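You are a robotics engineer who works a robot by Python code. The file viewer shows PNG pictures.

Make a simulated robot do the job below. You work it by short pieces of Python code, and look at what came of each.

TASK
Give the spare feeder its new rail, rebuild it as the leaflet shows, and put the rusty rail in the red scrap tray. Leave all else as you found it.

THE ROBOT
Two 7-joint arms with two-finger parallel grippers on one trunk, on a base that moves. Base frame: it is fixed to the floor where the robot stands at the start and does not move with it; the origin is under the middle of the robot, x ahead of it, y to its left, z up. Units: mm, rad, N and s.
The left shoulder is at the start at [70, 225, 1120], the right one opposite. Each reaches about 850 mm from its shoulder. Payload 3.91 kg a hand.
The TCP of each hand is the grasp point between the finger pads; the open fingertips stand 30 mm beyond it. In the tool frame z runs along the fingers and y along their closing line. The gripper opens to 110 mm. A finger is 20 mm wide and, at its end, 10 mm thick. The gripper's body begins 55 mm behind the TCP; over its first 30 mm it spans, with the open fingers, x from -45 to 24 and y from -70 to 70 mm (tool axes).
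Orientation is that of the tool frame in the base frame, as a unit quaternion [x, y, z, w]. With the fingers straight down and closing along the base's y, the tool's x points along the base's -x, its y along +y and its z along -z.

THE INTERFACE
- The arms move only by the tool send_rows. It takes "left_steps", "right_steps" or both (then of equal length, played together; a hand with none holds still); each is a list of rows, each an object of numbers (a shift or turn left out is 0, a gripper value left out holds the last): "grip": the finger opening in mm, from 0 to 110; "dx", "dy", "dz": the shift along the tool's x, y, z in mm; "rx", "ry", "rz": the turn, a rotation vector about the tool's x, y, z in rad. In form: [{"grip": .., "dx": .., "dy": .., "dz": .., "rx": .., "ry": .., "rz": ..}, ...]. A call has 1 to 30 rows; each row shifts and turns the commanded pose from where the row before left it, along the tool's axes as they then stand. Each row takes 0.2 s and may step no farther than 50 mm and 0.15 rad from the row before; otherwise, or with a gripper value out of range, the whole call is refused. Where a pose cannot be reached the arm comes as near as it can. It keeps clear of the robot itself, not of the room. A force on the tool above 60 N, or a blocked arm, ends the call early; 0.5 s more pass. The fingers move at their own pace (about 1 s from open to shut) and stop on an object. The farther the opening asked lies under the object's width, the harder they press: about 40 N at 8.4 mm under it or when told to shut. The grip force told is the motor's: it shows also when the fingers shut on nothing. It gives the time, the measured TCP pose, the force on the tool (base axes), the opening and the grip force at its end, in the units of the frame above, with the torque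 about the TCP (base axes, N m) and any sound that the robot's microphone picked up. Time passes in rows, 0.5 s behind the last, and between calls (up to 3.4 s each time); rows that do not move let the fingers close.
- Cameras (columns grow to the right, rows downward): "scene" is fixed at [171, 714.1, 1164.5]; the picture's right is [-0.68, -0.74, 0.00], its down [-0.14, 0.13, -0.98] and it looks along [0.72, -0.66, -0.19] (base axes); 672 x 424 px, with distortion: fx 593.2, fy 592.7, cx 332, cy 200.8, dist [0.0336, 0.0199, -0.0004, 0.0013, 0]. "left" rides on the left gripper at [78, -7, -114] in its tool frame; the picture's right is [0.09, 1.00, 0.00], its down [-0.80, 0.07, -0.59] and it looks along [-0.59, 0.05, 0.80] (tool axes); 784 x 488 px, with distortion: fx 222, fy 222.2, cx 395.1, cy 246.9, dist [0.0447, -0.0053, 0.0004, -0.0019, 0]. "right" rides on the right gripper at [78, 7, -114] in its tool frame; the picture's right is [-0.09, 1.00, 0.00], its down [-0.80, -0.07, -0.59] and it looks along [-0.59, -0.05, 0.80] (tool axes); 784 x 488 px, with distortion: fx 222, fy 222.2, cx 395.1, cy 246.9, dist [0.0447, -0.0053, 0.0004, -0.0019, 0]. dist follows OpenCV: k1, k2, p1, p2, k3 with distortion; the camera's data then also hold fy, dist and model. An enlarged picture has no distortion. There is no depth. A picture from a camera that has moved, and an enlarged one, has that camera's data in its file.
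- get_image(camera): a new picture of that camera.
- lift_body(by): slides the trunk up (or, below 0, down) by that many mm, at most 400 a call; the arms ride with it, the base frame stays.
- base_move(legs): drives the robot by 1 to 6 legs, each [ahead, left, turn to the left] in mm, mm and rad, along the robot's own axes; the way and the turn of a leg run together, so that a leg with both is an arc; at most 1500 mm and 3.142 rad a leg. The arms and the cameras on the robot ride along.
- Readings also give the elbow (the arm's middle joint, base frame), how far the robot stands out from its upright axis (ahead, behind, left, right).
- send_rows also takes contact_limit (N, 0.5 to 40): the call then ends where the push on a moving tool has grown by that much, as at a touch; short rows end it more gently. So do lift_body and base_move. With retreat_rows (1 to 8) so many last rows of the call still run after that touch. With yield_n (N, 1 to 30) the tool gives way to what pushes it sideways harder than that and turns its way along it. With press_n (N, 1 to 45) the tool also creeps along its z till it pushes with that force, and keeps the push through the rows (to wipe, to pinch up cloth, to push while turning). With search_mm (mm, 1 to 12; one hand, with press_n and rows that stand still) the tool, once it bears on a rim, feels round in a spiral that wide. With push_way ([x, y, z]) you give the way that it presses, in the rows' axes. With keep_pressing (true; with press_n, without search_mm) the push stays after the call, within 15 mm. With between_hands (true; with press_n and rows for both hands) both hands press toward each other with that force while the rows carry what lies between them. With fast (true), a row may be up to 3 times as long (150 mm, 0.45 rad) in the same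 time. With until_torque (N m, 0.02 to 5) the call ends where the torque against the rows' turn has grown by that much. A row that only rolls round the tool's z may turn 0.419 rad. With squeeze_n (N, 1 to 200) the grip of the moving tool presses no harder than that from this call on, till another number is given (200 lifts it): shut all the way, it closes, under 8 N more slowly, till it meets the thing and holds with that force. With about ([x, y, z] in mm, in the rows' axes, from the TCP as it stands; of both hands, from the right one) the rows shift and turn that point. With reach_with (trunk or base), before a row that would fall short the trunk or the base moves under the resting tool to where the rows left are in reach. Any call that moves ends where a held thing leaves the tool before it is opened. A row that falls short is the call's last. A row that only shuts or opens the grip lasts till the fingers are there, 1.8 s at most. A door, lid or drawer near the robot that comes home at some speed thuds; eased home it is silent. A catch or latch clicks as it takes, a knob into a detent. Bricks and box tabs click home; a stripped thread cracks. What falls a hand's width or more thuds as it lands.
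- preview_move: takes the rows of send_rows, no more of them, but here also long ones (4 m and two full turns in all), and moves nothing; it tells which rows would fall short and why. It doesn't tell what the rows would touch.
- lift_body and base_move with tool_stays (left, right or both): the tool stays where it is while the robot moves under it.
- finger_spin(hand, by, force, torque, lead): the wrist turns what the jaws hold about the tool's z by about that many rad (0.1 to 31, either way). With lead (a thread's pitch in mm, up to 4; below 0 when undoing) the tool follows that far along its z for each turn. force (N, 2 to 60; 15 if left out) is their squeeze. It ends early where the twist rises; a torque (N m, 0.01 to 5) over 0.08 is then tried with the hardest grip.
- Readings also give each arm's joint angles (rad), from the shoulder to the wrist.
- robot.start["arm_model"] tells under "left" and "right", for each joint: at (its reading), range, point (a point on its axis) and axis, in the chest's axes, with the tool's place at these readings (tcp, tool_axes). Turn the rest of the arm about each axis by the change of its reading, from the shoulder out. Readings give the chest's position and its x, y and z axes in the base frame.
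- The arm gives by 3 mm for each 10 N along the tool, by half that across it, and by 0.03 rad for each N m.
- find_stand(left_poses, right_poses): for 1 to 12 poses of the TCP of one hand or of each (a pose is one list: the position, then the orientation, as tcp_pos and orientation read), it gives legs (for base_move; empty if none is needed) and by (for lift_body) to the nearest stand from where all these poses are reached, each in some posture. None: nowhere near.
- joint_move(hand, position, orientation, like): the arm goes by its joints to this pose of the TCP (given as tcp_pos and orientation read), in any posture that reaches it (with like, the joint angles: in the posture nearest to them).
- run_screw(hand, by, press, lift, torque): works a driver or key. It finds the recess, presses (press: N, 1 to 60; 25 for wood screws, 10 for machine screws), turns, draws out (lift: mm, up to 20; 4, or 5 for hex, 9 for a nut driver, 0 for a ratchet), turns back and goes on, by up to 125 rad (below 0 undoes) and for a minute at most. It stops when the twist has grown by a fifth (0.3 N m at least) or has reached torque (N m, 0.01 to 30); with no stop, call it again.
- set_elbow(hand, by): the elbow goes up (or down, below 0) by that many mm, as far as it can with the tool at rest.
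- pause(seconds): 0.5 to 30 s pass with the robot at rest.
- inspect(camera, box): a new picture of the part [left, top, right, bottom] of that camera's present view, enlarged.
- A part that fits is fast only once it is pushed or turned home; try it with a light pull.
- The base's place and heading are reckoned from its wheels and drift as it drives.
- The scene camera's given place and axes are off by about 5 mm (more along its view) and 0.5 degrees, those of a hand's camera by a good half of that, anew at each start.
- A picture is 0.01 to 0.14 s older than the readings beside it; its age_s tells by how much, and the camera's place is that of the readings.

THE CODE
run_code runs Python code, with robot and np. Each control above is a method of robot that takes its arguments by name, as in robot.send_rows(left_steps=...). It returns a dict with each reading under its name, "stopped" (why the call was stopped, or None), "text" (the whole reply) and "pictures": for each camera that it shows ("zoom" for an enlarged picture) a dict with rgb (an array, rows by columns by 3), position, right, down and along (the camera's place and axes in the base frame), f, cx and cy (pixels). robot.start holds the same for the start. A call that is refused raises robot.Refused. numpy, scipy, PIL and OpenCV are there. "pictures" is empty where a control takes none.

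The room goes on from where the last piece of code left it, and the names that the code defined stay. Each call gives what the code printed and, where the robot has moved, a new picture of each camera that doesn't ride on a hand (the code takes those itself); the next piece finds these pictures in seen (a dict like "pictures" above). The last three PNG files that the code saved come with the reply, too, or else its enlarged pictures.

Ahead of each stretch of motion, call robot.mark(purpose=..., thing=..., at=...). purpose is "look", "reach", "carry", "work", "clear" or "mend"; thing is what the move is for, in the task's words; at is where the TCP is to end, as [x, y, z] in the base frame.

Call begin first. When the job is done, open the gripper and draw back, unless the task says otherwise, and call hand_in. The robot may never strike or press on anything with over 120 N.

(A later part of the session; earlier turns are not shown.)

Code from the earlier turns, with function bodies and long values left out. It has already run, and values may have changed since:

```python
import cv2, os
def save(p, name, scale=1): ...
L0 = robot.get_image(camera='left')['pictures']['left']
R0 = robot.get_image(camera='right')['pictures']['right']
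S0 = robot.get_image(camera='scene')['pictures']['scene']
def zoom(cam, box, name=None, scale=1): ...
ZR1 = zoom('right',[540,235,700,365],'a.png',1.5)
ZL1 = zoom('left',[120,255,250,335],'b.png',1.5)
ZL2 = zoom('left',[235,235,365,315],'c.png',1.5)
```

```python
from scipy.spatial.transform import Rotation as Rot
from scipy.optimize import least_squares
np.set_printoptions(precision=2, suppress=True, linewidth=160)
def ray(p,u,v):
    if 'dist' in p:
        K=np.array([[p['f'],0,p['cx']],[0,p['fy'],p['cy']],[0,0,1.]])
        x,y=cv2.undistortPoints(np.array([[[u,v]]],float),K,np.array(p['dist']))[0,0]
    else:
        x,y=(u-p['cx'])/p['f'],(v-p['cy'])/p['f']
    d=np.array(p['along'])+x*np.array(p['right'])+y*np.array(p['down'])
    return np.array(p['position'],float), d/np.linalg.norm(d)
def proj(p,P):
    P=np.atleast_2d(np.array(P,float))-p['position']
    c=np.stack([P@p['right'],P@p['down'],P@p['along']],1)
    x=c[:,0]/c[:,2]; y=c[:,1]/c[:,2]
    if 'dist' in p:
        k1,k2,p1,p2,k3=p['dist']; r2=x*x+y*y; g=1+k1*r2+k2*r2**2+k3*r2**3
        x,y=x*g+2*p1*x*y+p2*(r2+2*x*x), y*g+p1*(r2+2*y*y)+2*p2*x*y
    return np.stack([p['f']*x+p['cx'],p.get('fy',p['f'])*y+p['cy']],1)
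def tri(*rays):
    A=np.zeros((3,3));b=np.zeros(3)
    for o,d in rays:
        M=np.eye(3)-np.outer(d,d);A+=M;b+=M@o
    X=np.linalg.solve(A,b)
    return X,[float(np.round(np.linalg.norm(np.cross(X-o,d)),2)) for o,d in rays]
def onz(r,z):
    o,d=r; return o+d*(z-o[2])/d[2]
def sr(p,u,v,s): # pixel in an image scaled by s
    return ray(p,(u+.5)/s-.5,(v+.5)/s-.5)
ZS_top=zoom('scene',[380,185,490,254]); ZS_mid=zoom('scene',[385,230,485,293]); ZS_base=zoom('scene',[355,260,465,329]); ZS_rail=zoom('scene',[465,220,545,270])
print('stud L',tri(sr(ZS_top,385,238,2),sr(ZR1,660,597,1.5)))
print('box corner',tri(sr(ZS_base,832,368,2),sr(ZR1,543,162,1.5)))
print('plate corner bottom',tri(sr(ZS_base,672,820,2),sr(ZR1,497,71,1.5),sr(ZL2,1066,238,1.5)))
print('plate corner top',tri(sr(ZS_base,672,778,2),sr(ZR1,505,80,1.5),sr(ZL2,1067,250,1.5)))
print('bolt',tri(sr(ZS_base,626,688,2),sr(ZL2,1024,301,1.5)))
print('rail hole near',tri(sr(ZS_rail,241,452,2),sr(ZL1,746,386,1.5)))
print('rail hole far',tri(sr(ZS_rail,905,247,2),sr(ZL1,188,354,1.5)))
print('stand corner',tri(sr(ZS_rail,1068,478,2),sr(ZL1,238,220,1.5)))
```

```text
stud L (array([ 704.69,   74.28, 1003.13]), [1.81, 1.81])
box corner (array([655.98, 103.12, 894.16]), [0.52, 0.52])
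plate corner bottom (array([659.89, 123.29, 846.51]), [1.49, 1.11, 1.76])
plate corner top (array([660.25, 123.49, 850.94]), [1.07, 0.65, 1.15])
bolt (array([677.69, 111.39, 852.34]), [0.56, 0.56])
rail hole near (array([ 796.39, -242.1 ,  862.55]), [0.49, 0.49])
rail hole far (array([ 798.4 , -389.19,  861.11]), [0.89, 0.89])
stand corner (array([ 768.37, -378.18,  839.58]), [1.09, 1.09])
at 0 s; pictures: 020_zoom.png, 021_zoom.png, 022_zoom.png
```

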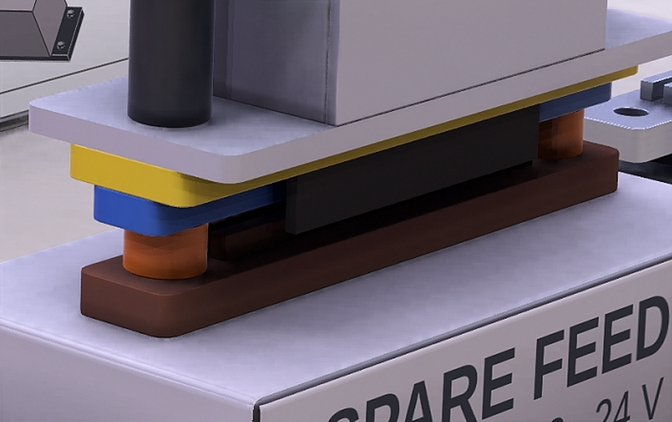

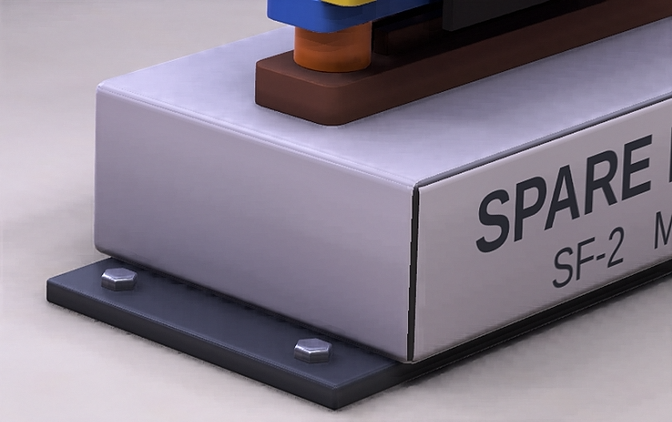

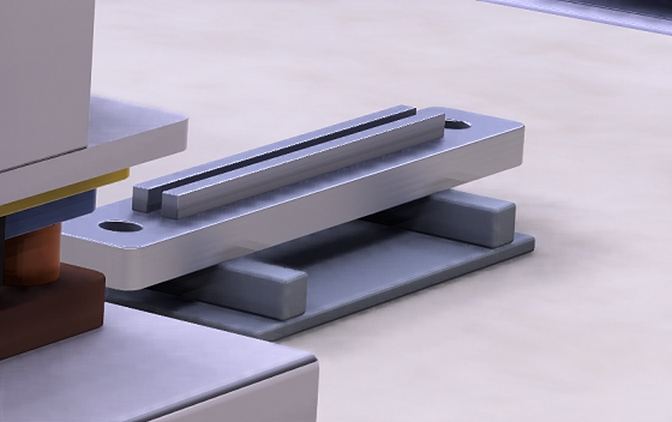

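```python
sL=onz(sr(ZS_top,385,238,2),1002.0); sR=onz(sr(ZS_top,1083,97,2),1002.0)
print(sL,sR,np.linalg.norm(sL-sR), ZS_top['f'],ZS_mid['f'])
def depth(p,P): return (np.array(P)-p['position'])@p['along']
print('scale L',depth(ZS_top,sL)/ZS_top['f']/2,'nut dia',257*depth(ZS_top,sL)/ZS_top['f']/2, 'R by ratio', depth(ZS_top,sR)/depth(ZS_top,sL), 257/239)
zt=843
for nm,p,pts in [('L',L0,[(0,247),(500,295),(895,325)]),('R',R0,[(260,301),(700,264),(1175,220)])]:
    for u,v in pts: print(nm,'table edge',onz(sr(p,u,v,1.5),zt))
print('far corner',onz(sr(L0,205,550,1.5),zt),onz(sr(R0,1045,563,1.5),zt))
print('legs',onz(sr(L0,360,186,1.5),0),onz(sr(L0,693,220,1.5),0),onz(sr(R0,500,200,1.5),0),onz(sr(R0,860,165,1.5),0))
print('base front',onz(sr(L0,520,80,1.5),250),onz(sr(L0,520,80,1.5),100))
for nm,uv in dict(tray_bl=(368,657),tray_br=(652,590),tray_back=(297,612),leaf_l=(642,531),leaf_foot=(508,497)).items(): print(nm,onz(sr(S0,*uv,2),zt))
print('tray top corner',tri(sr(S0,362,604,2),sr(ZR1,970,491,1.5)))
print('leaf',onz(sr(ZL1,510,662,1.5),zt))
zoom('scene',[520,0,672,180],'a.png',2)
zoom('scene',[135,235,345,340],'b.png',2)
zoom('left',[150,320,230,400],'c.png',1.5)
```

```text
[ 702.27   76.12 1002.  ] [ 702.41  -61.87 1002.  ] 137.98839822212364 3628.1 3975.7
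scale L 0.1155591760807519 nut dia 29.69870825275324 R by ratio 1.1092424139539094 1.0753138075313808
L table edge [ 502.05 -449.17  843.  ]
L table edge [505.54  85.91 843.  ]
L table edge [505.3  609.09 843.  ]
R table edge [ 501.3  -605.55  843.  ]
R table edge [ 499.8  -133.97  843.  ]
R table edge [504.   288.98 843.  ]
far corner [1194.32 -617.81  843.  ] [1192.73  615.84  843.  ]
legs [ 562.36 -542.56    0.  ] [560.72 557.79   0.  ] [ 549.2  -546.72    0.  ] [562.44 548.48   0.  ]
base front [266.9   23.21 250.  ] [259.06  -1.8  100.  ]
tray_bl [867.56 349.35 843.  ]
tray_br [835.53 119.37 843.  ]
tray_back [979.88 346.51 843.  ]
leaf_l [959.35  20.72 843.  ]
leaf_foot [1139.5    43.54  843.  ]
tray top corner (array([856.6 , 357.47, 885.44]), [0.41, 0.41])
leaf [ 964.79 -394.11  843.  ]
at 0 s; pictures: a.png, b.png, c.png
```

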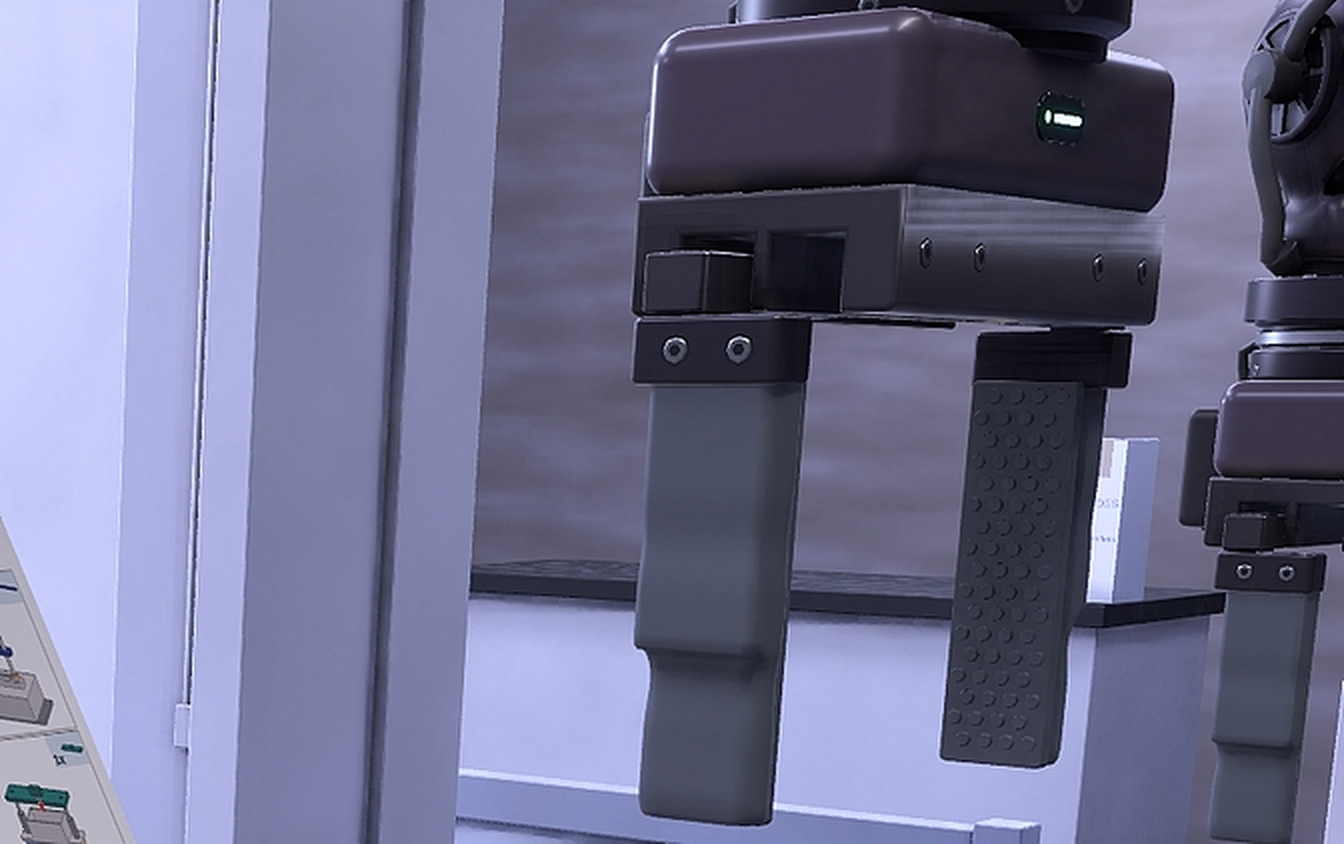

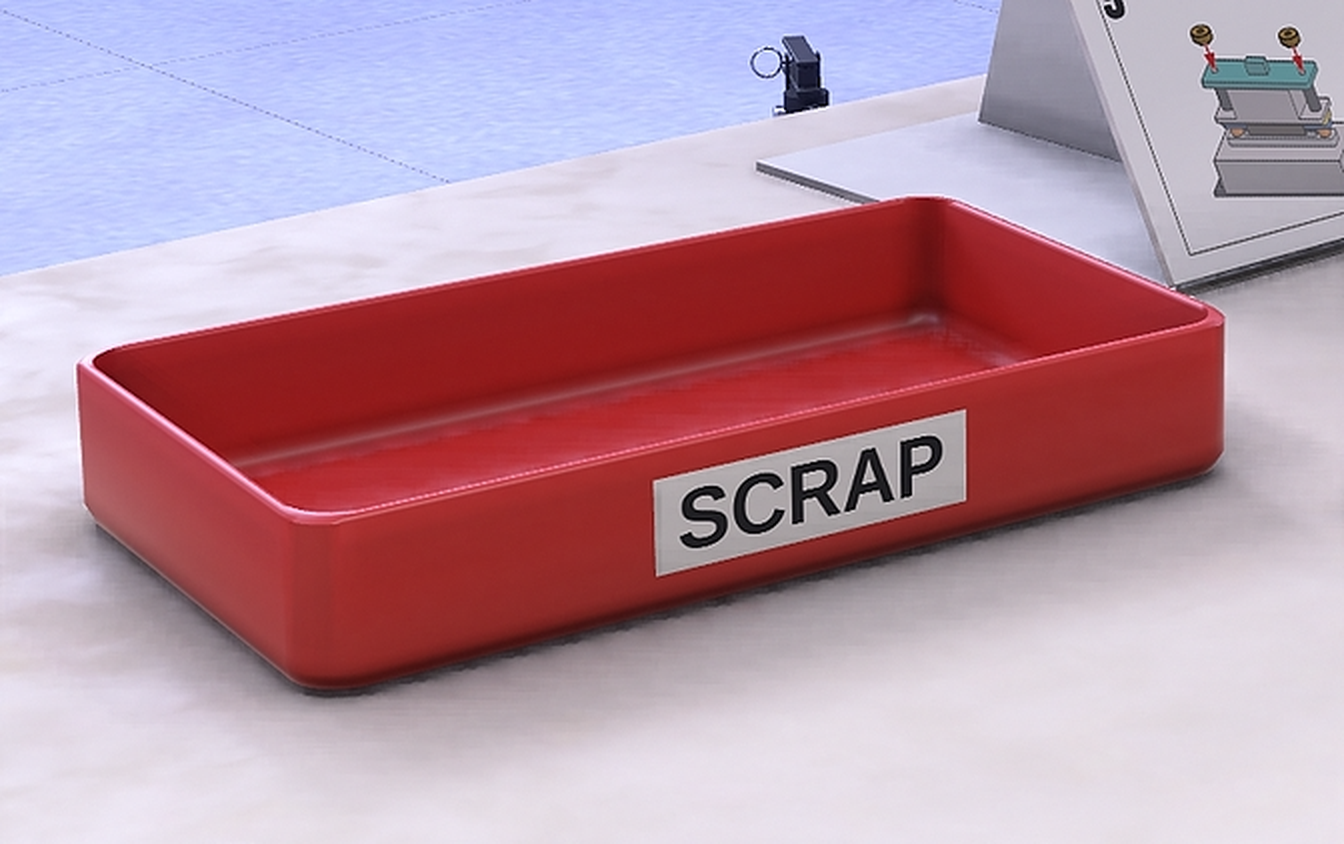

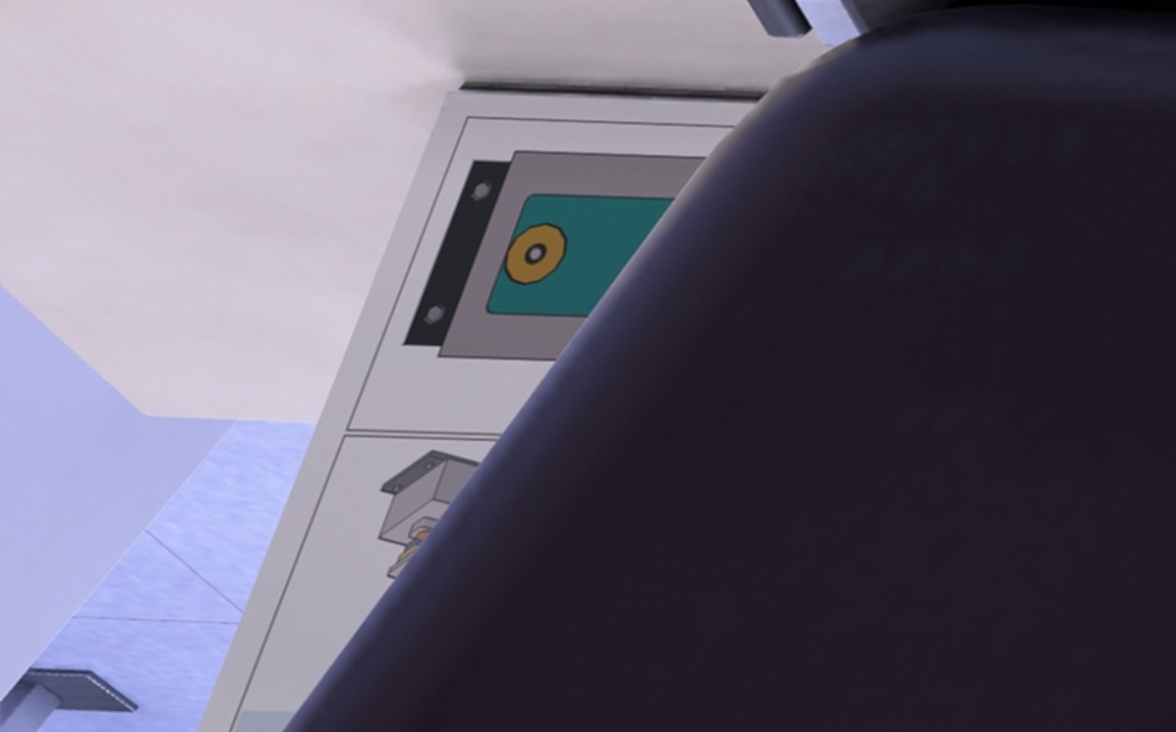

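```python
C=np.array([702.3,7.1]); HS=69.0
def P2(p,P,s=2): return (proj(p,P)+.5)*s-.5
def rrect(c,a,b,r,z,n=12):
    pts=[]
    for (sx,sy,a0) in [(1,1,0),(-1,1,90),(-1,-1,180),(1,-1,270)]:
        for t in np.radians(np.linspace(a0,a0+90,n)):
            pts.append([c[0]+sx*(b-r)+r*np.cos(t), c[1]+sy*(a-r)+r*np.sin(t), z])
    return np.array(pts)
def circ(c,r,z,n=72):
    t=np.linspace(0,2*np.pi,n,endpoint=False); return np.stack([c[0]+r*np.cos(t),c[1]+r*np.sin(t),np.full(n,z)],1)
def fitplate(p,left,near,right,r=4):
    def res(x):
        q=P2(p,rrect(C,x[0],x[1],r,x[2],40)); o=[]
        if left: i=q[:,0].argmin(); o+=[q[i,0]-left[0],(q[i,1]-left[1])*.3]
        if near: i=q[:,1].argmax(); o+=[(q[i,0]-near[0])*.1,q[i,1]-near[1]]
        if right: i=q[:,0].argmax(); o+=[q[i,0]-right[0],(q[i,1]-right[1])*.3]
        return o
    s=least_squares(res,[85,20,940]); return s.x,np.round(s.fun,1)
print('lid bottom',fitplate(ZS_top,(122,407),(495,487),(1326,290)))
print('lid top',fitplate(ZS_top,(122,347),(495,423),(1326,232)))
print('flange top',fitplate(ZS_top,(112,740),(490,832),(1307,598)))
print('flange bottom',fitplate(ZS_mid,(58,258),(465,367),None))
print('yellow bottom',fitplate(ZS_mid,(141,352),(370,415),(1275,146)))
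print('blue bottom',fitplate(ZS_mid,(188,438),(320,472),(1222,200)))
print('rail top',fitplate(ZS_mid,(162,543),(332,590),(1237,302)))
print('rail bottom',fitplate(ZS_mid,(162,625),(332,676),(1237,380)))
def fitcirc(p,l,r_,yb,c):
    def res(x):
        q=P2(p,circ([c[0]+x[2],c[1]+x[2]],x[0],x[1],360)); return [q[:,0].min()-l,q[:,0].max()-r_,q[:,1].max()-yb]
    return least_squares(res,[10,940,0]).x
cL=C+[0,HS]; cR=C-[0,HS]
print('nut knurl bottom',fitcirc(ZS_top,255,511,345,cL)); print('neck bottom',fitcirc(ZS_top,303,458,376,cL))
print('sleeve bottom',fitcirc(ZS_top,292,443,784,cL)); print('spacer bottom',fitcirc(ZS_mid,247,414,559,cL))
def onx(r,x): o,d=r; return o+d*(x-o[0])/d[0]
for b in (25,26,27):
    print('hopper',b,[onx(sr(ZS_top,u,v,2),C[0]-b) for u,v in [(680,450),(672,778),(1177,331),(1161,640)]])
for b in (14,15,16,17):
    print('skirt',b,[onx(sr(ZS_mid,u,v,2),C[0]-b) for u,v in [(590,468),(1076,318)]])
for b in (6,7,8):
    print('knob',b,[onx(sr(ZS_top,u,v,2),C[0]-b) for u,v in [(722,180),(722,298),(865,150)]], onx(sr(ZS_top,637,168,2),C[0]+b))
print('box',onz(sr(ZS_base,832,368,2),892),onz(sr(ZS_base,192,172,2),892),onz(sr(ZS_rail,637,714,2),892))
print('hole', np.linalg.norm(onz(sr(ZS_rail,196,452,2),862)-onz(sr(ZS_rail,287,452,2),862)))
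```

```text
lid bottom (array([ 83.28,  29.6 , 979.38]), array([-0.6, -0.4,  0.7,  0.1, -0.7,  0. ]))
lid top (array([ 84.39,  28.62, 986.73]), array([ 0.4,  0. , -0.5,  0.1,  0.4, -0.3]))
flange top (array([ 84.92,  28.36, 939.32]), array([ 1.8, -0.2, -1.6,  0.6,  1.7, -1.6]))
flange bottom (array([ 84.06,  29.34, 933.2 ]), array([-0. ,  0.2,  0.1, -0. ]))
yellow bottom (array([ 84.61,  16.51, 925.32]), array([ 1.1,  0.6, -0.5,  0.1,  1.2, -0.7]))
blue bottom (array([ 84.63,   9.56, 917.52]), array([ 1.4, -0.1, -0.8,  0.4,  1.4, -1.2]))
rail top (array([ 85.82,  11.7 , 905.31]), array([ 2.6,  0.6, -1.5,  0.4,  2.7, -1.6]))
rail bottom (array([ 84.64,  12.73, 895.83]), array([ 0.8,  0. , -0.2,  0.3,  0.8, -0.9]))
nut knurl bottom [ 14.7  992.44   0.  ]
neck bottom [  8.91 987.57   0.11]
sleeve bottom [  8.78 939.12   0.33]
spacer bottom [  8.92 905.76   0.35]
hopper 25 [array([677.3 ,  52.2 , 977.41]), array([677.3 ,  51.63, 938.  ]), array([677.3 , -47.66, 977.28]), array([677.3 , -47.31, 937.54])]
hopper 26 [array([676.3 ,  53.51, 977.78]), array([676.3 ,  52.94, 938.44]), array([676.3 , -46.16, 977.65]), array([676.3 , -45.81, 937.99])]
hopper 27 [array([675.3 ,  54.82, 978.15]), array([675.3 ,  54.25, 938.89]), array([675.3 , -44.65, 978.02]), array([675.3 , -44.3 , 938.44])]
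skirt 14 [array([688.3 ,  50.39, 911.02]), array([688.3 , -39.1 , 910.65])]
skirt 15 [array([687.3 ,  51.67, 911.51]), array([687.3 , -37.65, 911.14])]
skirt 16 [array([686.3 ,  52.95, 912.  ]), array([686.3 , -36.19, 911.63])]
skirt 17 [array([685.3 ,  54.24, 912.49]), array([685.3 , -34.74, 912.12])]
knob 6 [array([ 696.3 ,   20.96, 1002.61]), array([696.3 ,  20.16, 988.04]), array([ 696.3 ,   -7.38, 1002.73])] [ 708.3    21.97 1002.54]
knob 7 [array([ 695.3 ,   22.28, 1002.92]), array([695.3 ,  21.48, 988.38]), array([ 695.3 ,   -6.01, 1003.04])] [ 709.3    20.68 1002.24]
knob 8 [array([ 694.3 ,   23.6 , 1003.22]), array([694.3 ,  22.8 , 988.71]), array([ 694.3 ,   -4.63, 1003.35])] [ 710.3    19.39 1001.94]
box [658.82  99.06 892.  ] [756.43 100.61 892.  ] [657.68 -97.3  892.  ]
hole 10.400408509322848
at 0 s; pictures: none, as the robot has not moved
```

```python
AM=robot.start['arm_model']
def fk(hand,q):
    m=AM[hand]; R=np.eye(3); t=np.zeros(3); pts=[]; axs=[]
    for i in range(7):
        a=np.array(m['axis'][i]); a=a/np.linalg.norm(a); p=np.array(m['point'][i])
        pts.append(R@p+t); axs.append(R@a)
        Ri=Rot.from_rotvec(a*(q[i]-m['at'][i])).as_matrix()
        t=R@(p-Ri@p)+t; R=R@Ri
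    T=np.array(m['tool_axes']).T
    U,_,Vt=np.linalg.svd(T); T=U@Vt
    return R@np.array(m['tcp'])+t, R@T, np.array(pts)
def ori(psi,lean=0.):
    # tool x heading psi (deg), fingers down; lean>0 leans the hand's body toward the camera side
    p=np.radians(psi); x=np.array([np.cos(p),np.sin(p),0]); z=np.array([0,0,-1.]); y=np.cross(z,x)
    return np.stack([x,y,z],1)@Rot.from_rotvec([0,-np.radians(lean),0]).as_matrix()
def ik(hand,P,R,chest,q0=None,tries=6):
    m=AM[hand]; lo,hi=np.array(m['range']).T; mid=(lo+hi)/2; best=None
    rng=np.random.default_rng(0)
    for k in range(tries):
        s=np.clip(np.array(q0 if q0 is not None else m['at'])+(rng.normal(0,.6,7) if k else 0),lo+.01,hi-.01)
        def res(q):
            p,Rq,_=fk(hand,q)
            return np.r_[p-(np.array(P)-chest),300*Rot.from_matrix(Rq@R.T).as_rotvec(),1.0*((q-mid)/(hi-lo)*2)**3]
        o=least_squares(res,s,bounds=(lo,hi),max_nfev=60)
        if best is None or o.cost<best.cost: best=o
        if np.linalg.norm(best.fun[:6])<.5 and k>=0: break
    q=best.x; return q,np.linalg.norm(best.fun[:6]),np.minimum(q-lo,hi-q).min()
print(ori(90,40))
tests={'nut':([702,76,1020],ori(135)),'high':([702,7,1075],ori(90)),'rail':([702,7,927],ori(90)),'tray':([900,235,880],ori(85)),
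 'spA':([702,76+15,930],ori(90,40)),'spAhi':([702,76+15,1045],ori(90,40)),'spB':([702,76-10,933],ori(90,-25)),'park':([600,280,875],ori(90))}
for bx in (240,290):
  for cz in (1220,1320,1400):
    print('---',bx,cz)
    for k,(P,R) in tests.items():
        q,e,mg=ik('left',P,R,np.array([bx,0,cz]),q0=[0.3,1.9,0.6,1.5,-1,1,1],tries=3); print(k,q,round(e,1),round(mg,2))
```

```text
[[ 0.    1.   -0.  ]
 [ 0.77 -0.   -0.64]
 [-0.64  0.   -0.77]]
--- 240 1220
nut [ 2.16  0.35 -2.11  1.79 -1.15  0.47  2.17] 0.0 0.32
high [ 2.29  0.14 -2.09  1.65 -1.11  0.68  1.49] 0.0 0.36
rail [ 1.88  0.15 -2.07  1.6  -1.11  0.3   1.45] 0.0 0.35
tray [ 1.59  0.12 -2.4   0.52 -1.1   0.71  0.48] 0.0 0.16
spA [-1.1   2.42  0.61  1.89 -0.2   0.45  1.26] 0.0 0.05
spAhi [-0.84  2.33  0.71  1.98 -0.4   0.6   1.36] 0.0 0.24
spB [ 2.02 -0.16 -2.33  1.51 -1.26  0.49  1.46] 0.0 0.21
park [-0.9   2.26  0.4   2.17 -0.85  0.02  1.05] 0.0 0.25
--- 240 1320
nut [ 1.87  0.36 -2.08  1.73 -1.13  0.22  2.13] 0.0 0.33
high [ 2.03  0.14 -2.08  1.65 -1.1   0.42  1.49] 0.0 0.37
rail [ 1.55  0.15 -1.98  1.43 -1.16  0.04  1.3 ] 0.0 0.31
tray [ 0.94  0.09 -0.07  0.43 -0.53 -1.35 -1.18] 0.0 0.4
spA [ 0.95  0.84 -1.32  1.63 -0.93  0.15  0.64] 0.0 0.53
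spAhi [-1.06  2.41  0.62  1.91 -0.23  0.46  1.27] 0.0 0.09
spB [ 1.69 -0.16 -2.31  1.3  -1.3   0.25  1.4 ] 0.0 0.16
park [ 0.84  1.12 -1.34  1.9  -1.24 -0.42  0.67] 0.0 0.22
--- 240 1400
nut [ 1.6   0.36 -2.    1.6  -1.15  0.02  2.02] 0.0 0.32
high [ 1.79  0.14 -2.06  1.56 -1.12  0.22  1.42] 0.0 0.35
rail [ 1.13  0.16 -1.63  1.17 -1.28 -0.35  0.97] 0.0 0.19
tray [ 0.99  0.01  0.01  0.12 -0.   -1.09 -1.67] 16.1 0.09
spA [ 0.84  0.74 -1.36  1.42 -0.84  0.16  0.47] 0.0 0.63
spAhi [ 1.09  0.89 -1.41  1.71 -0.92  0.19  0.74] 0.0 0.55
spB [ 0.38  0.02 -0.71  1.3  -0.32 -1.86 -0.63] 0.0 0.15
park [ 0.58  1.   -1.21  1.68 -1.08 -0.52  0.45] 0.0 0.38
--- 290 1220
nut [ 2.19  0.42 -2.06  1.99 -1.14  0.43  2.31] 0.0 0.32
high [ 2.32  0.2  -2.02  1.85 -1.1   0.64  1.63] 0.0 0.37
rail [ 1.92  0.18 -2.06  1.8  -1.08  0.24  1.6 ] 0.0 0.38
tray [ 1.62  0.41 -2.04  0.96 -1.23  0.29  0.5 ] 0.0 0.24
spA [-1.03  2.35  0.54  2.07 -0.21  0.34  1.24] 0.0 0.12
spAhi [-0.73  2.24  0.65  2.16 -0.42  0.53  1.38] 0.0 0.33
spB [ 2.07 -0.13 -2.28  1.71 -1.22  0.47  1.63] 0.0 0.25
park [-0.82  2.16  0.3   2.33 -0.87 -0.08  1.06] 0.0 0.18
--- 290 1320
nut [ 1.89  0.41 -2.07  1.92 -1.13  0.16  2.26] 0.0 0.34
high [ 2.06  0.19 -2.05  1.84 -1.08  0.37  1.63] 0.0 0.39
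rail [ 1.56  0.19 -2.    1.63 -1.15 -0.03  1.44] 0.0 0.32
tray [ 1.23  0.3  -1.46  0.54 -1.29 -0.17  0.11] 0.0 0.17
spA [ 0.77  0.93 -1.18  1.81 -0.95  0.05  0.64] 0.0 0.52
spAhi [-0.99  2.33  0.55  2.09 -0.24  0.36  1.26] 0.0 0.16
spB [ 1.74 -0.14 -2.3   1.52 -1.27  0.22  1.58] 0.0 0.19
park [ 0.54  1.2  -1.09  2.05 -1.25 -0.51  0.68] 0.0 0.22
--- 290 1400
nut [ 1.62  0.4  -2.03  1.79 -1.13 -0.04  2.15] 0.0 0.34
high [ 1.82  0.17 -2.06  1.76 -1.09  0.16  1.57] 0.0 0.38
rail [ 1.26  0.19 -1.88  1.42 -1.17 -0.25  1.23] 0.0 0.3
tray [ 0.81  0.15 -0.25  0.45 -0.72 -1.13 -0.92] 0.0 0.41
spA [ 0.68  0.83 -1.24  1.6  -0.84  0.05  0.47] 0.0 0.63
spAhi [-1.15  2.54  0.38  1.96  0.07  0.28  1.26] 0.0 0.0
spB [ 0.31  0.14 -0.91  1.49  0.1  -1.91 -0.86] 0.0 0.1
park [ 0.36  1.08 -1.06  1.82 -1.04 -0.6   0.43] 0.0 0.42
at 0 s; pictures: none, as the robot has not moved
```

```python
def Rq(q): return Rot.from_quat(q).as_matrix()
state=dict(robot.start)
def pose(hand,r=None):
    r=r or state; return np.array(r[hand+'_tcp_pos'],float),Rq(r[hand+'_orientation'])
def rows_between(P0,R0,poses,grips=None):
    out=[]
    for i,(P,R) in enumerate(poses):
        d=R0.T@(np.array(P,float)-P0); w=Rot.from_matrix(R0.T@R).as_rotvec()
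        row=dict(dx=float(d[0]),dy=float(d[1]),dz=float(d[2]),rx=float(w[0]),ry=float(w[1]),rz=float(w[2]))
        if grips is not None and grips[i] is not None: row['grip']=float(grips[i])
        out.append(row); P0,R0=np.array(P,float),R
    return out
def prev(hand,poses,off=np.zeros(3)):
    P0,R0=pose(hand)
    r=robot.preview_move(**{hand+'_steps':rows_between(P0,R0,[(np.array(P)-off,R) for P,R in poses])})
    return r
seqL=[([702,76,1075],ori(135)),([702,76,1020],ori(135)),([702,7,1075],ori(90)),([702,7,927],ori(90)),([702,7,1075],ori(90)),([600,280,1000],ori(90)),([600,280,875],ori(90)),
([702,91,1050],ori(90,40)),([702,91,930],ori(90,40)),([702,91,1050],ori(90,40)),([620,180,870],ori(90,40)),([890,235,950],ori(85)),([890,235,880],ori(85))]
for bx in (260,300):
  for lift in (0,60,120):
    print(bx,lift,prev('left',seqL,np.array([bx,0,lift]))['text'])
```

```text
260 0 left hand would fall short: row 1, 2, 3, 4, 5, 6, 12, 13 (row 1: joint 2, 5 at its end (1 is at the shoulder); short by 116.0 mm and 0.646 rad; another posture of the arm reaches the last pose; with reach_with the robot looks for a place from which the rows are in reach)
260 60 left hand would fall short: row 1, 2, 3, 4, 5, 6, 12, 13 (row 1: joint 2, 5 at its end (1 is at the shoulder); short by 96.0 mm and 0.436 rad; another posture of the arm reaches the last pose; with reach_with the robot looks for a place from which the rows are in reach)
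260 120 left hand would fall short: row 1, 2, 3, 4, 5, 6, 12, 13 (row 1: joint 2, 5 at its end (1 is at the shoulder); short by 74.0 mm and 0.262 rad; another posture of the arm reaches the last pose; with reach_with the robot looks for a place from which the rows are in reach)
300 0 left hand would fall short: row 1, 2, 3, 4, 5, 6, 12, 13 (row 1: joint 2, 5 at its end (1 is at the shoulder); short by 78.0 mm and 0.454 rad; another posture of the arm reaches the last pose; with reach_with the robot looks for a place from which the rows are in reach)
300 60 left hand would fall short: row 1, 2, 3, 4, 5, 6, 12, 13 (row 1: joint 2, 5 at its end (1 is at the shoulder); short by 56.0 mm and 0.244 rad; another posture of the arm reaches the last pose; with reach_with the robot looks for a place from which the rows are in reach)
300 120 left hand would fall short: row 1, 2, 3, 4, 5, 6, 12, 13 (row 1: joint 2, 5 at its end (1 is at the shoulder); short by 45.0 mm and 0.157 rad; another posture of the arm reaches the last pose; with reach_with the robot looks for a place from which the rows are in reach)
at 0 s; pictures: scene
```

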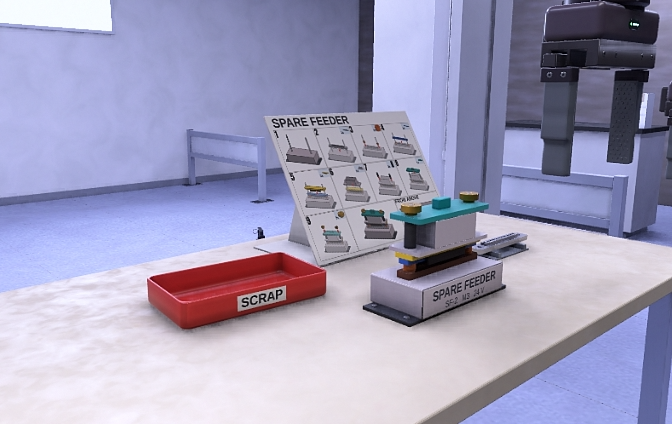

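```python
def mir(P,psi,lean=0): return [P[0],-P[1],P[2]],ori(-psi,lean)
T=[('nut',[702,76,1020],135,0),('nut180',[702,76,1020],170,0),('nut45',[702,76,1020],45,0),('high',[702,7,1075],90,0),('rail',[702,7,927],90,0),('tray',[890,235,880],83,0),('trayhi',[890,235,950],83,0),
('spB',[702,76-10,933],90,-30),('spBhi',[702,76-10,1045],90,-30),('spBpark',[640,280,870],90,-30),('spBpark2',[720,300,870],90,-30),('park',[600,280,875],90,0),('park2',[580,100,875],90,0),('park3',[770,280,875],90,0),('park4',[580,400,875],90,0),('newrail',[797,315,882],90,0)]
for bx,cz in ((280,1250),(280,1300),(300,1270)):
    print('---',bx,cz)
    for k,P,psi,lean in T:
        q,e,mg=ik('left',P,ori(psi,lean),np.array([bx,0,cz]),q0=[1.9,0.3,-2.05,1.7,-1.1,.3,1.5],tries=1); print(k,q,round(e,1),round(mg,2))
P,R=mir([702,62,1120],120); print(ik('right',P,R,np.array([280,0,1270]),q0=[1.9,0.3,-2.05,1.7,-1.1,.3,1.5],tries=1))
```

```text
--- 280 1250
nut [ 2.1   0.4  -2.08  1.94 -1.14  0.36  2.28] 0.0 0.33
nut180 [ 2.06  0.42 -2.03  1.93 -1.19  0.33  2.87] 0.0 0.13
nut45 [ 2.12  0.39 -2.1   1.94 -1.11  0.37  0.71] 0.0 0.36
high [ 2.24  0.19 -2.04  1.82 -1.09  0.56  1.61] 0.0 0.38
rail [ 1.82  0.17 -2.06  1.73 -1.09  0.18  1.54] 0.0 0.37
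tray [ 1.57  0.38 -2.06  0.91 -1.17  0.29  0.47] 0.0 0.29
trayhi [ 1.77  0.4  -2.17  1.05 -1.2   0.42  0.54] 0.0 0.27
spB [ 1.96 -0.23 -2.33  1.57 -1.29  0.45  1.58] 0.0 0.17
spBhi [ 2.32 -0.22 -2.3   1.69 -1.25  0.72  1.53] 0.0 0.18
spBpark [ 1.83  0.44 -2.48  2.01 -1.28 -0.14  1.48] 0.0 0.09
spBpark2 [ 1.78  0.47 -2.41  1.72 -1.3  -0.1   1.2 ] 0.0 0.15
park [ 1.41  1.28 -1.84  2.2  -1.25 -0.28  0.89] 0.0 0.21
park2 [ 1.65  0.51 -2.1   2.2  -1.13 -0.22  1.62] 0.0 0.31
park3 [ 1.61  0.85 -2.    1.58 -1.17  0.02  0.73] 0.0 0.29
park4 [ 0.2   1.67 -0.69  2.12 -1.1  -0.16  0.46] 0.0 0.36
newrail [ 1.62  0.84 -2.01  1.44 -1.18  0.09  0.61] 0.0 0.29
--- 280 1300
nut [ 1.95  0.4  -2.07  1.91 -1.13  0.22  2.25] 0.0 0.33
nut180 [ 1.9   0.42 -2.02  1.9  -1.18  0.19  2.84] 0.0 0.16
nut45 [ 1.97  0.39 -2.1   1.91 -1.1   0.23  0.69] 0.0 0.36
high [ 2.11  0.18 -2.05  1.82 -1.08  0.43  1.61] 0.0 0.38
rail [ 1.66  0.16 -2.05  1.64 -1.1   0.06  1.47] 0.0 0.36
tray [ 1.42  0.33 -1.97  0.76 -1.16  0.22  0.37] 0.0 0.31
trayhi [ 1.63  0.39 -2.09  0.96 -1.18  0.33  0.49] 0.0 0.29
spB [ 1.79 -0.23 -2.34  1.46 -1.32  0.33  1.56] 0.0 0.15
spBhi [ 2.16 -0.22 -2.31  1.66 -1.26  0.6   1.57] 0.0 0.18
spBpark [ 1.64  0.45 -2.42  1.87 -1.29 -0.26  1.43] 0.0 0.14
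spBpark2 [ 1.6   0.48 -2.33  1.59 -1.3  -0.21  1.15] 0.0 0.17
park [ 1.14  1.23 -1.71  2.09 -1.15 -0.38  0.79] 0.0 0.31
park2 [ 1.44  0.52 -2.06  2.08 -1.13 -0.36  1.5 ] 0.0 0.34
park3 [ 1.42  0.82 -1.9   1.48 -1.13 -0.06  0.66] 0.0 0.34
park4 [ 0.39  1.55 -0.98  2.01 -1.04 -0.26  0.38] 0.0 0.43
newrail [ 1.44  0.81 -1.9   1.34 -1.14  0.01  0.54] 0.0 0.33
--- 300 1270
nut [ 2.05  0.42 -2.06  2.   -1.13  0.28  2.32] 0.0 0.33
nut180 [ 2.01  0.44 -2.01  2.   -1.18  0.26  2.92] 0.0 0.09
nut45 [ 2.07  0.41 -2.09  2.01 -1.1   0.29  0.76] 0.0 0.36
high [ 2.2   0.21 -2.02  1.9  -1.08  0.49  1.67] 0.0 0.38
rail [ 1.77  0.17 -2.06  1.77 -1.09  0.11  1.57] 0.0 0.37
tray [ 1.53  0.45 -2.01  1.02 -1.16  0.2   0.5 ] 0.0 0.31
trayhi [ 1.74  0.47 -2.13  1.16 -1.18  0.33  0.58] 0.0 0.28
spB [ 1.91 -0.22 -2.32  1.61 -1.28  0.39  1.64] 0.0 0.18
spBhi [ 2.28 -0.21 -2.27  1.76 -1.24  0.67  1.62] 0.0 0.19
spBpark [ 1.76  0.44 -2.47  2.02 -1.28 -0.21  1.52] 0.0 0.09
spBpark2 [ 1.72  0.49 -2.4   1.75 -1.3  -0.17  1.24] 0.0 0.16
park [ 1.22  1.31 -1.73  2.22 -1.22 -0.36  0.85] 0.0 0.25
park2 [ 1.56  0.5  -2.1   2.21 -1.13 -0.31  1.63] 0.0 0.31
park3 [ 1.53  0.89 -1.95  1.63 -1.16 -0.05  0.73] 0.0 0.31
park4 [ 0.38  1.68 -0.96  2.13 -1.02 -0.21  0.43] 0.0 0.38
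newrail [ 1.55  0.89 -1.96  1.5  -1.17  0.02  0.61] 0.0 0.3
(array([ 2.32,  0.36, -2.07,  1.92, -1.14,  0.59,  2.04]), np.float64(0.001795833666413239), np.float64(0.3272633216817953))
at 0 s; pictures: none, as the robot has not moved
```

```python
def upd(r,show=True):
    global state
    for k,v in r.items():
        if k not in('pictures',): state[k]=v
    if show: print(r['text'])
    return r
robot.mark(purpose='reach',thing='spare feeder',at=[677,196,1299])
upd(robot.lift_body(by=170),False)
upd(robot.base_move(legs=[[280,0,0]]))
L1=robot.get_image(camera='left')['pictures']['left']; save(L1,'l.png',1.5)
R1=robot.get_image(camera='right')['pictures']['right']; save(R1,'r.png',1.5)
```

```text
time_s: 5.5
left_tcp_pos: [688.4, 194.4, 1299.3]
left_orientation: [0.003, 1.0, 0.0, -0.002]
left_wrist_force: [-0.1, -0.2, -0.7]
left_ft_torque: [0.01, -0.04, 0.02]
left_gripper_width: 110.0
left_grip_force: 0.0
left_joint angles: [-0.281, 2.555, 0.859, 1.911, -1.464, 0.974, 2.553]
left_elbow: [442.9, 376.8, 1533.3]
right_tcp_pos: [739.5, -244.5, 1244.2]
right_orientation: [0.001, 1.0, 0.002, 0.0]
right_wrist_force: [0.4, -0.4, -0.2]
right_ft_torque: [0.02, 0.0, 0.01]
right_gripper_width: 109.7
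right_grip_force: 0.2
right_joint angles: [-0.365, 2.555, 0.648, 1.845, -1.283, 0.857, 2.492]
right_elbow: [466.1, -383.4, 1523.2]
trunk travel left (down, up): [-784.0, 156.0]
robot x, y, heading: [291.6, -1.4, -0.008]
stands out: [504.0, 265.0, 455.0, 460.0]
chest position: [294.0, -0.7, 1288.5]
chest axes: [[1.0, -0.0033, -0.0044], [0.0033, 1.0, 0.0001], [0.0044, -0.0002, 1.0]]
at 6 s; pictures: scene, l.png, r.png
```

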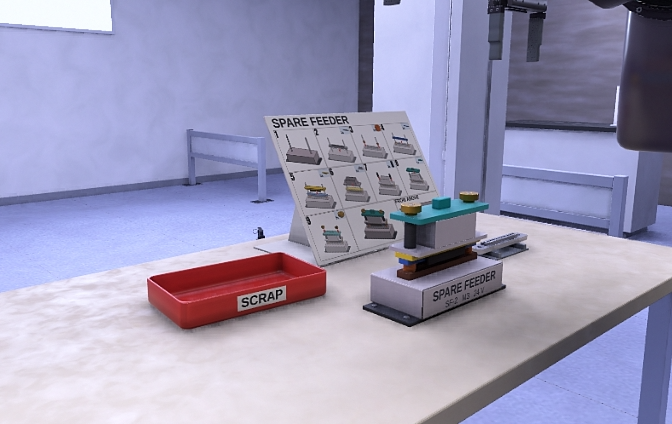

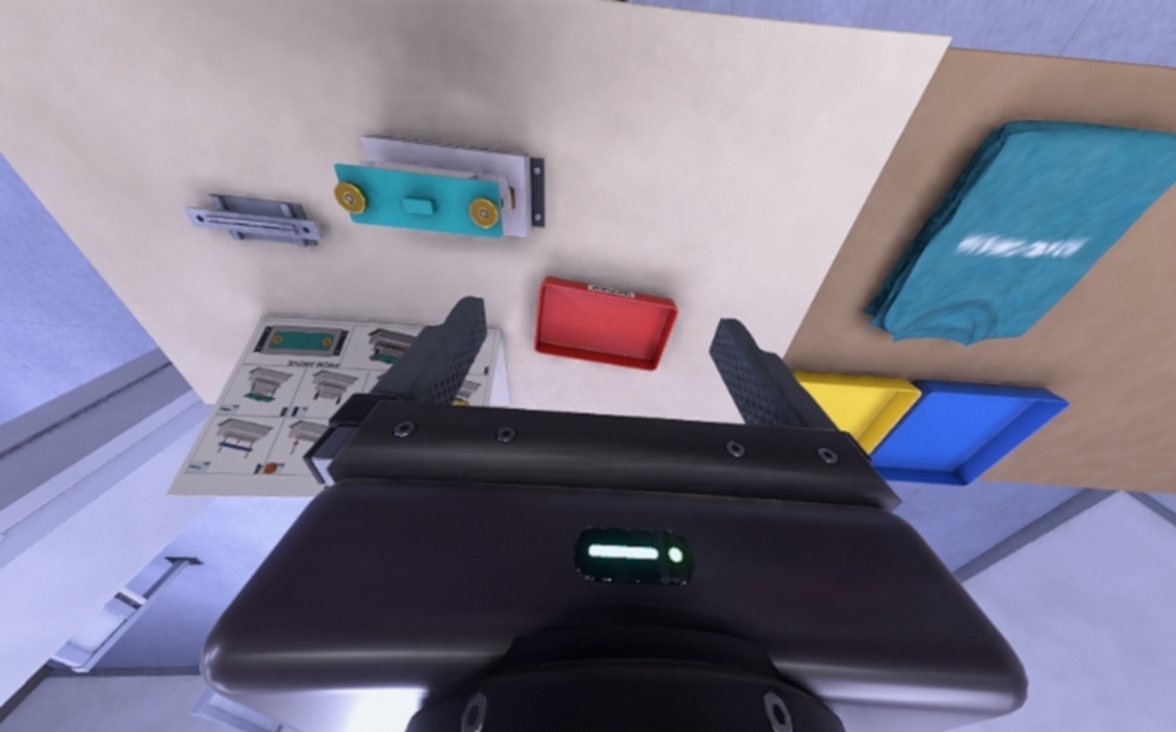

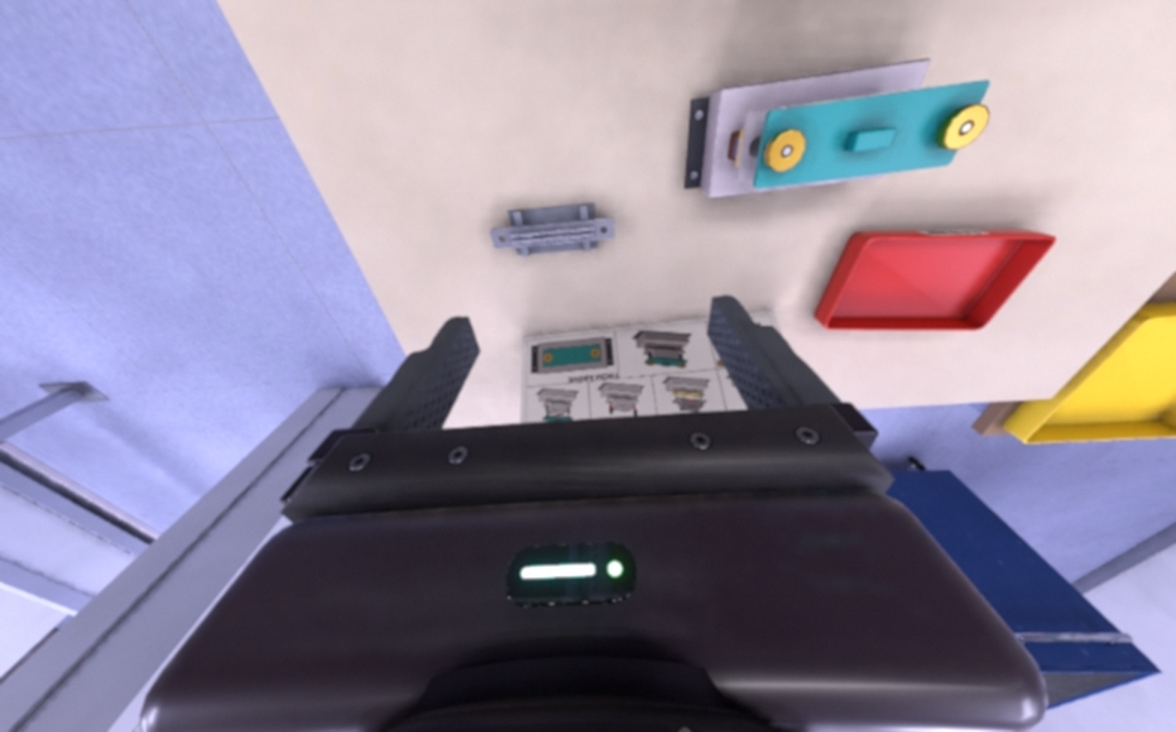

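```python
ZL3=zoom('left',[215,80,375,180],'a.png',1.5)
ZR3=zoom('right',[450,30,670,150],'b.png',1.5)
ZR4=zoom('right',[310,115,430,190],'c.png',1.5)
```

```text
at 6 s; pictures: a.png, b.png, c.png
```

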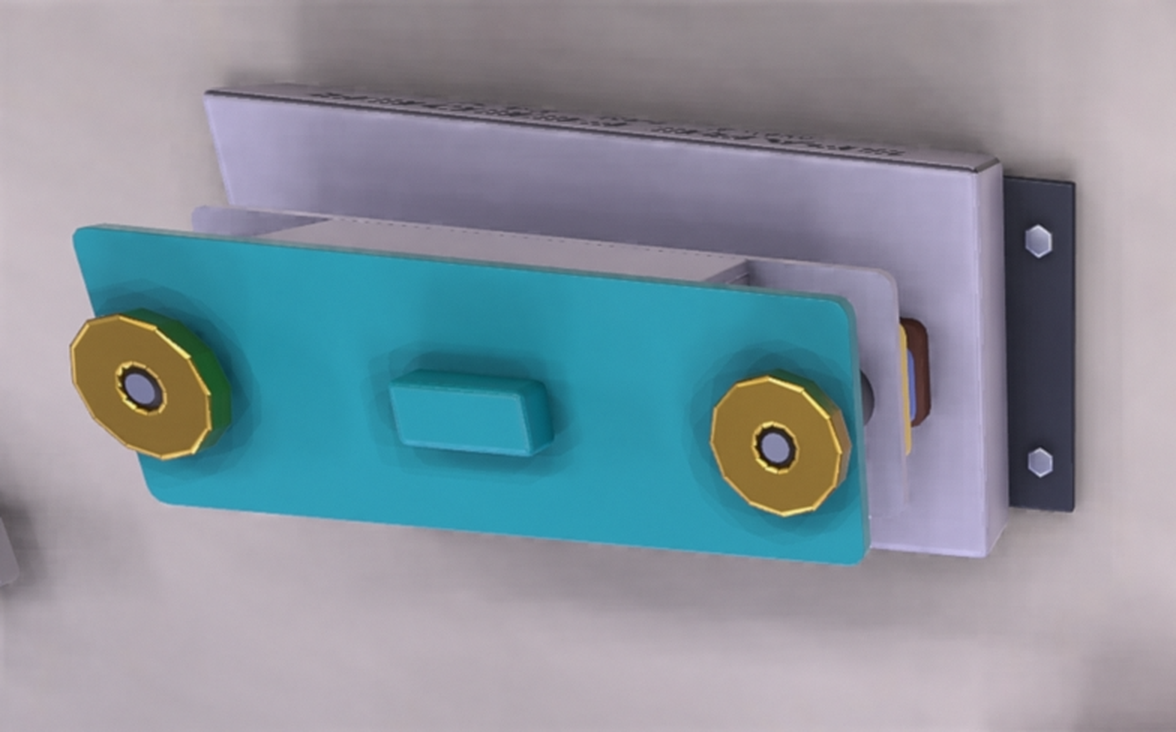

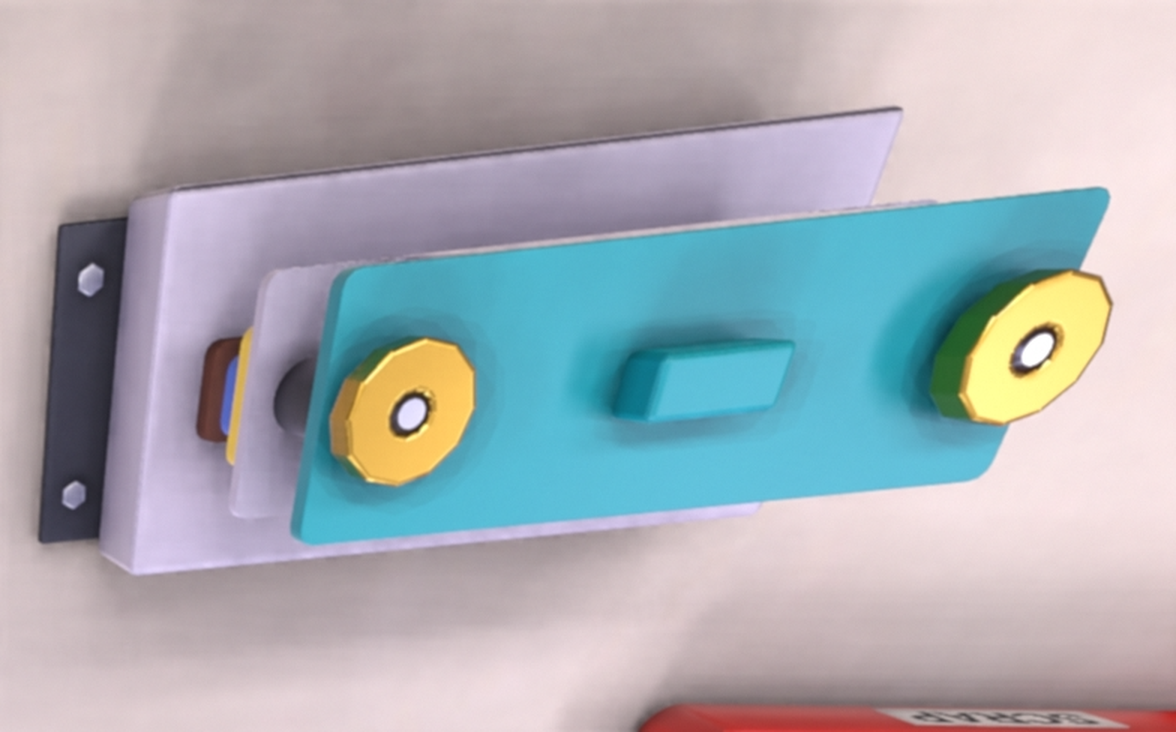

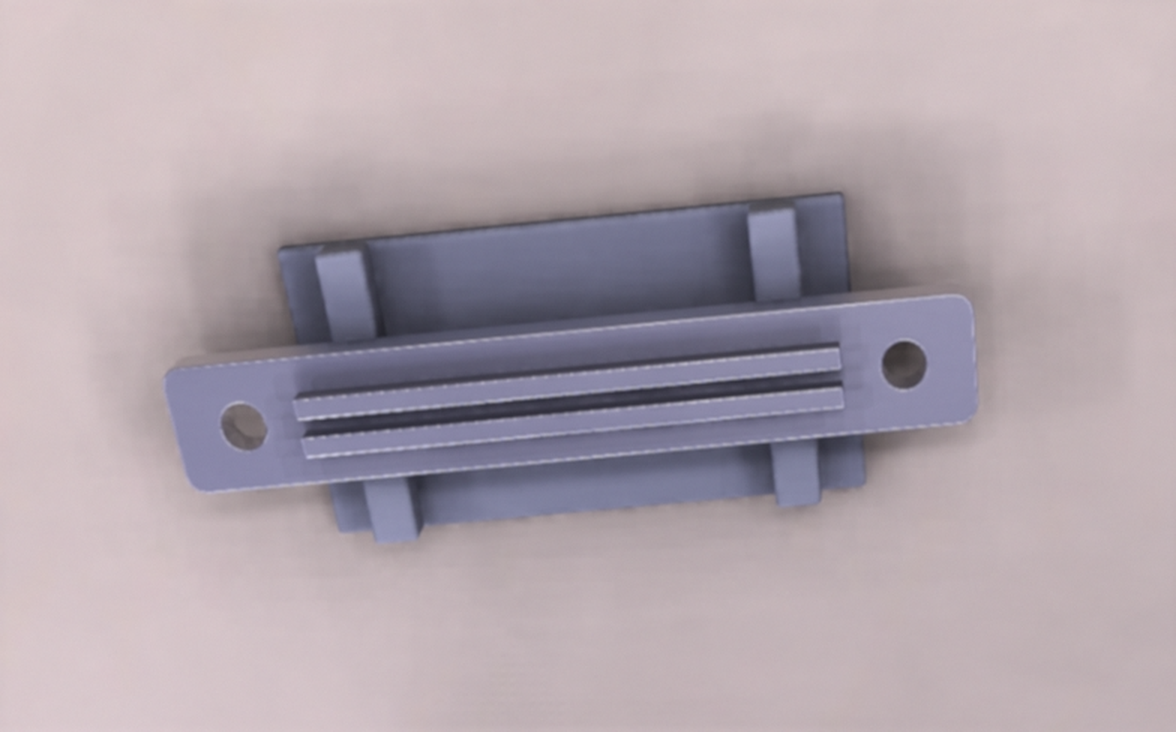

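```python
ZL4=zoom('left',[110,110,230,185],'a.png',1.5)
zoom('right',[345,210,475,290],'b.png',1.5)
ZL5=zoom('left',[345,175,465,255],'c.png',1.5)
```

```text
at 6 s; pictures: a.png, b.png, c.png
```

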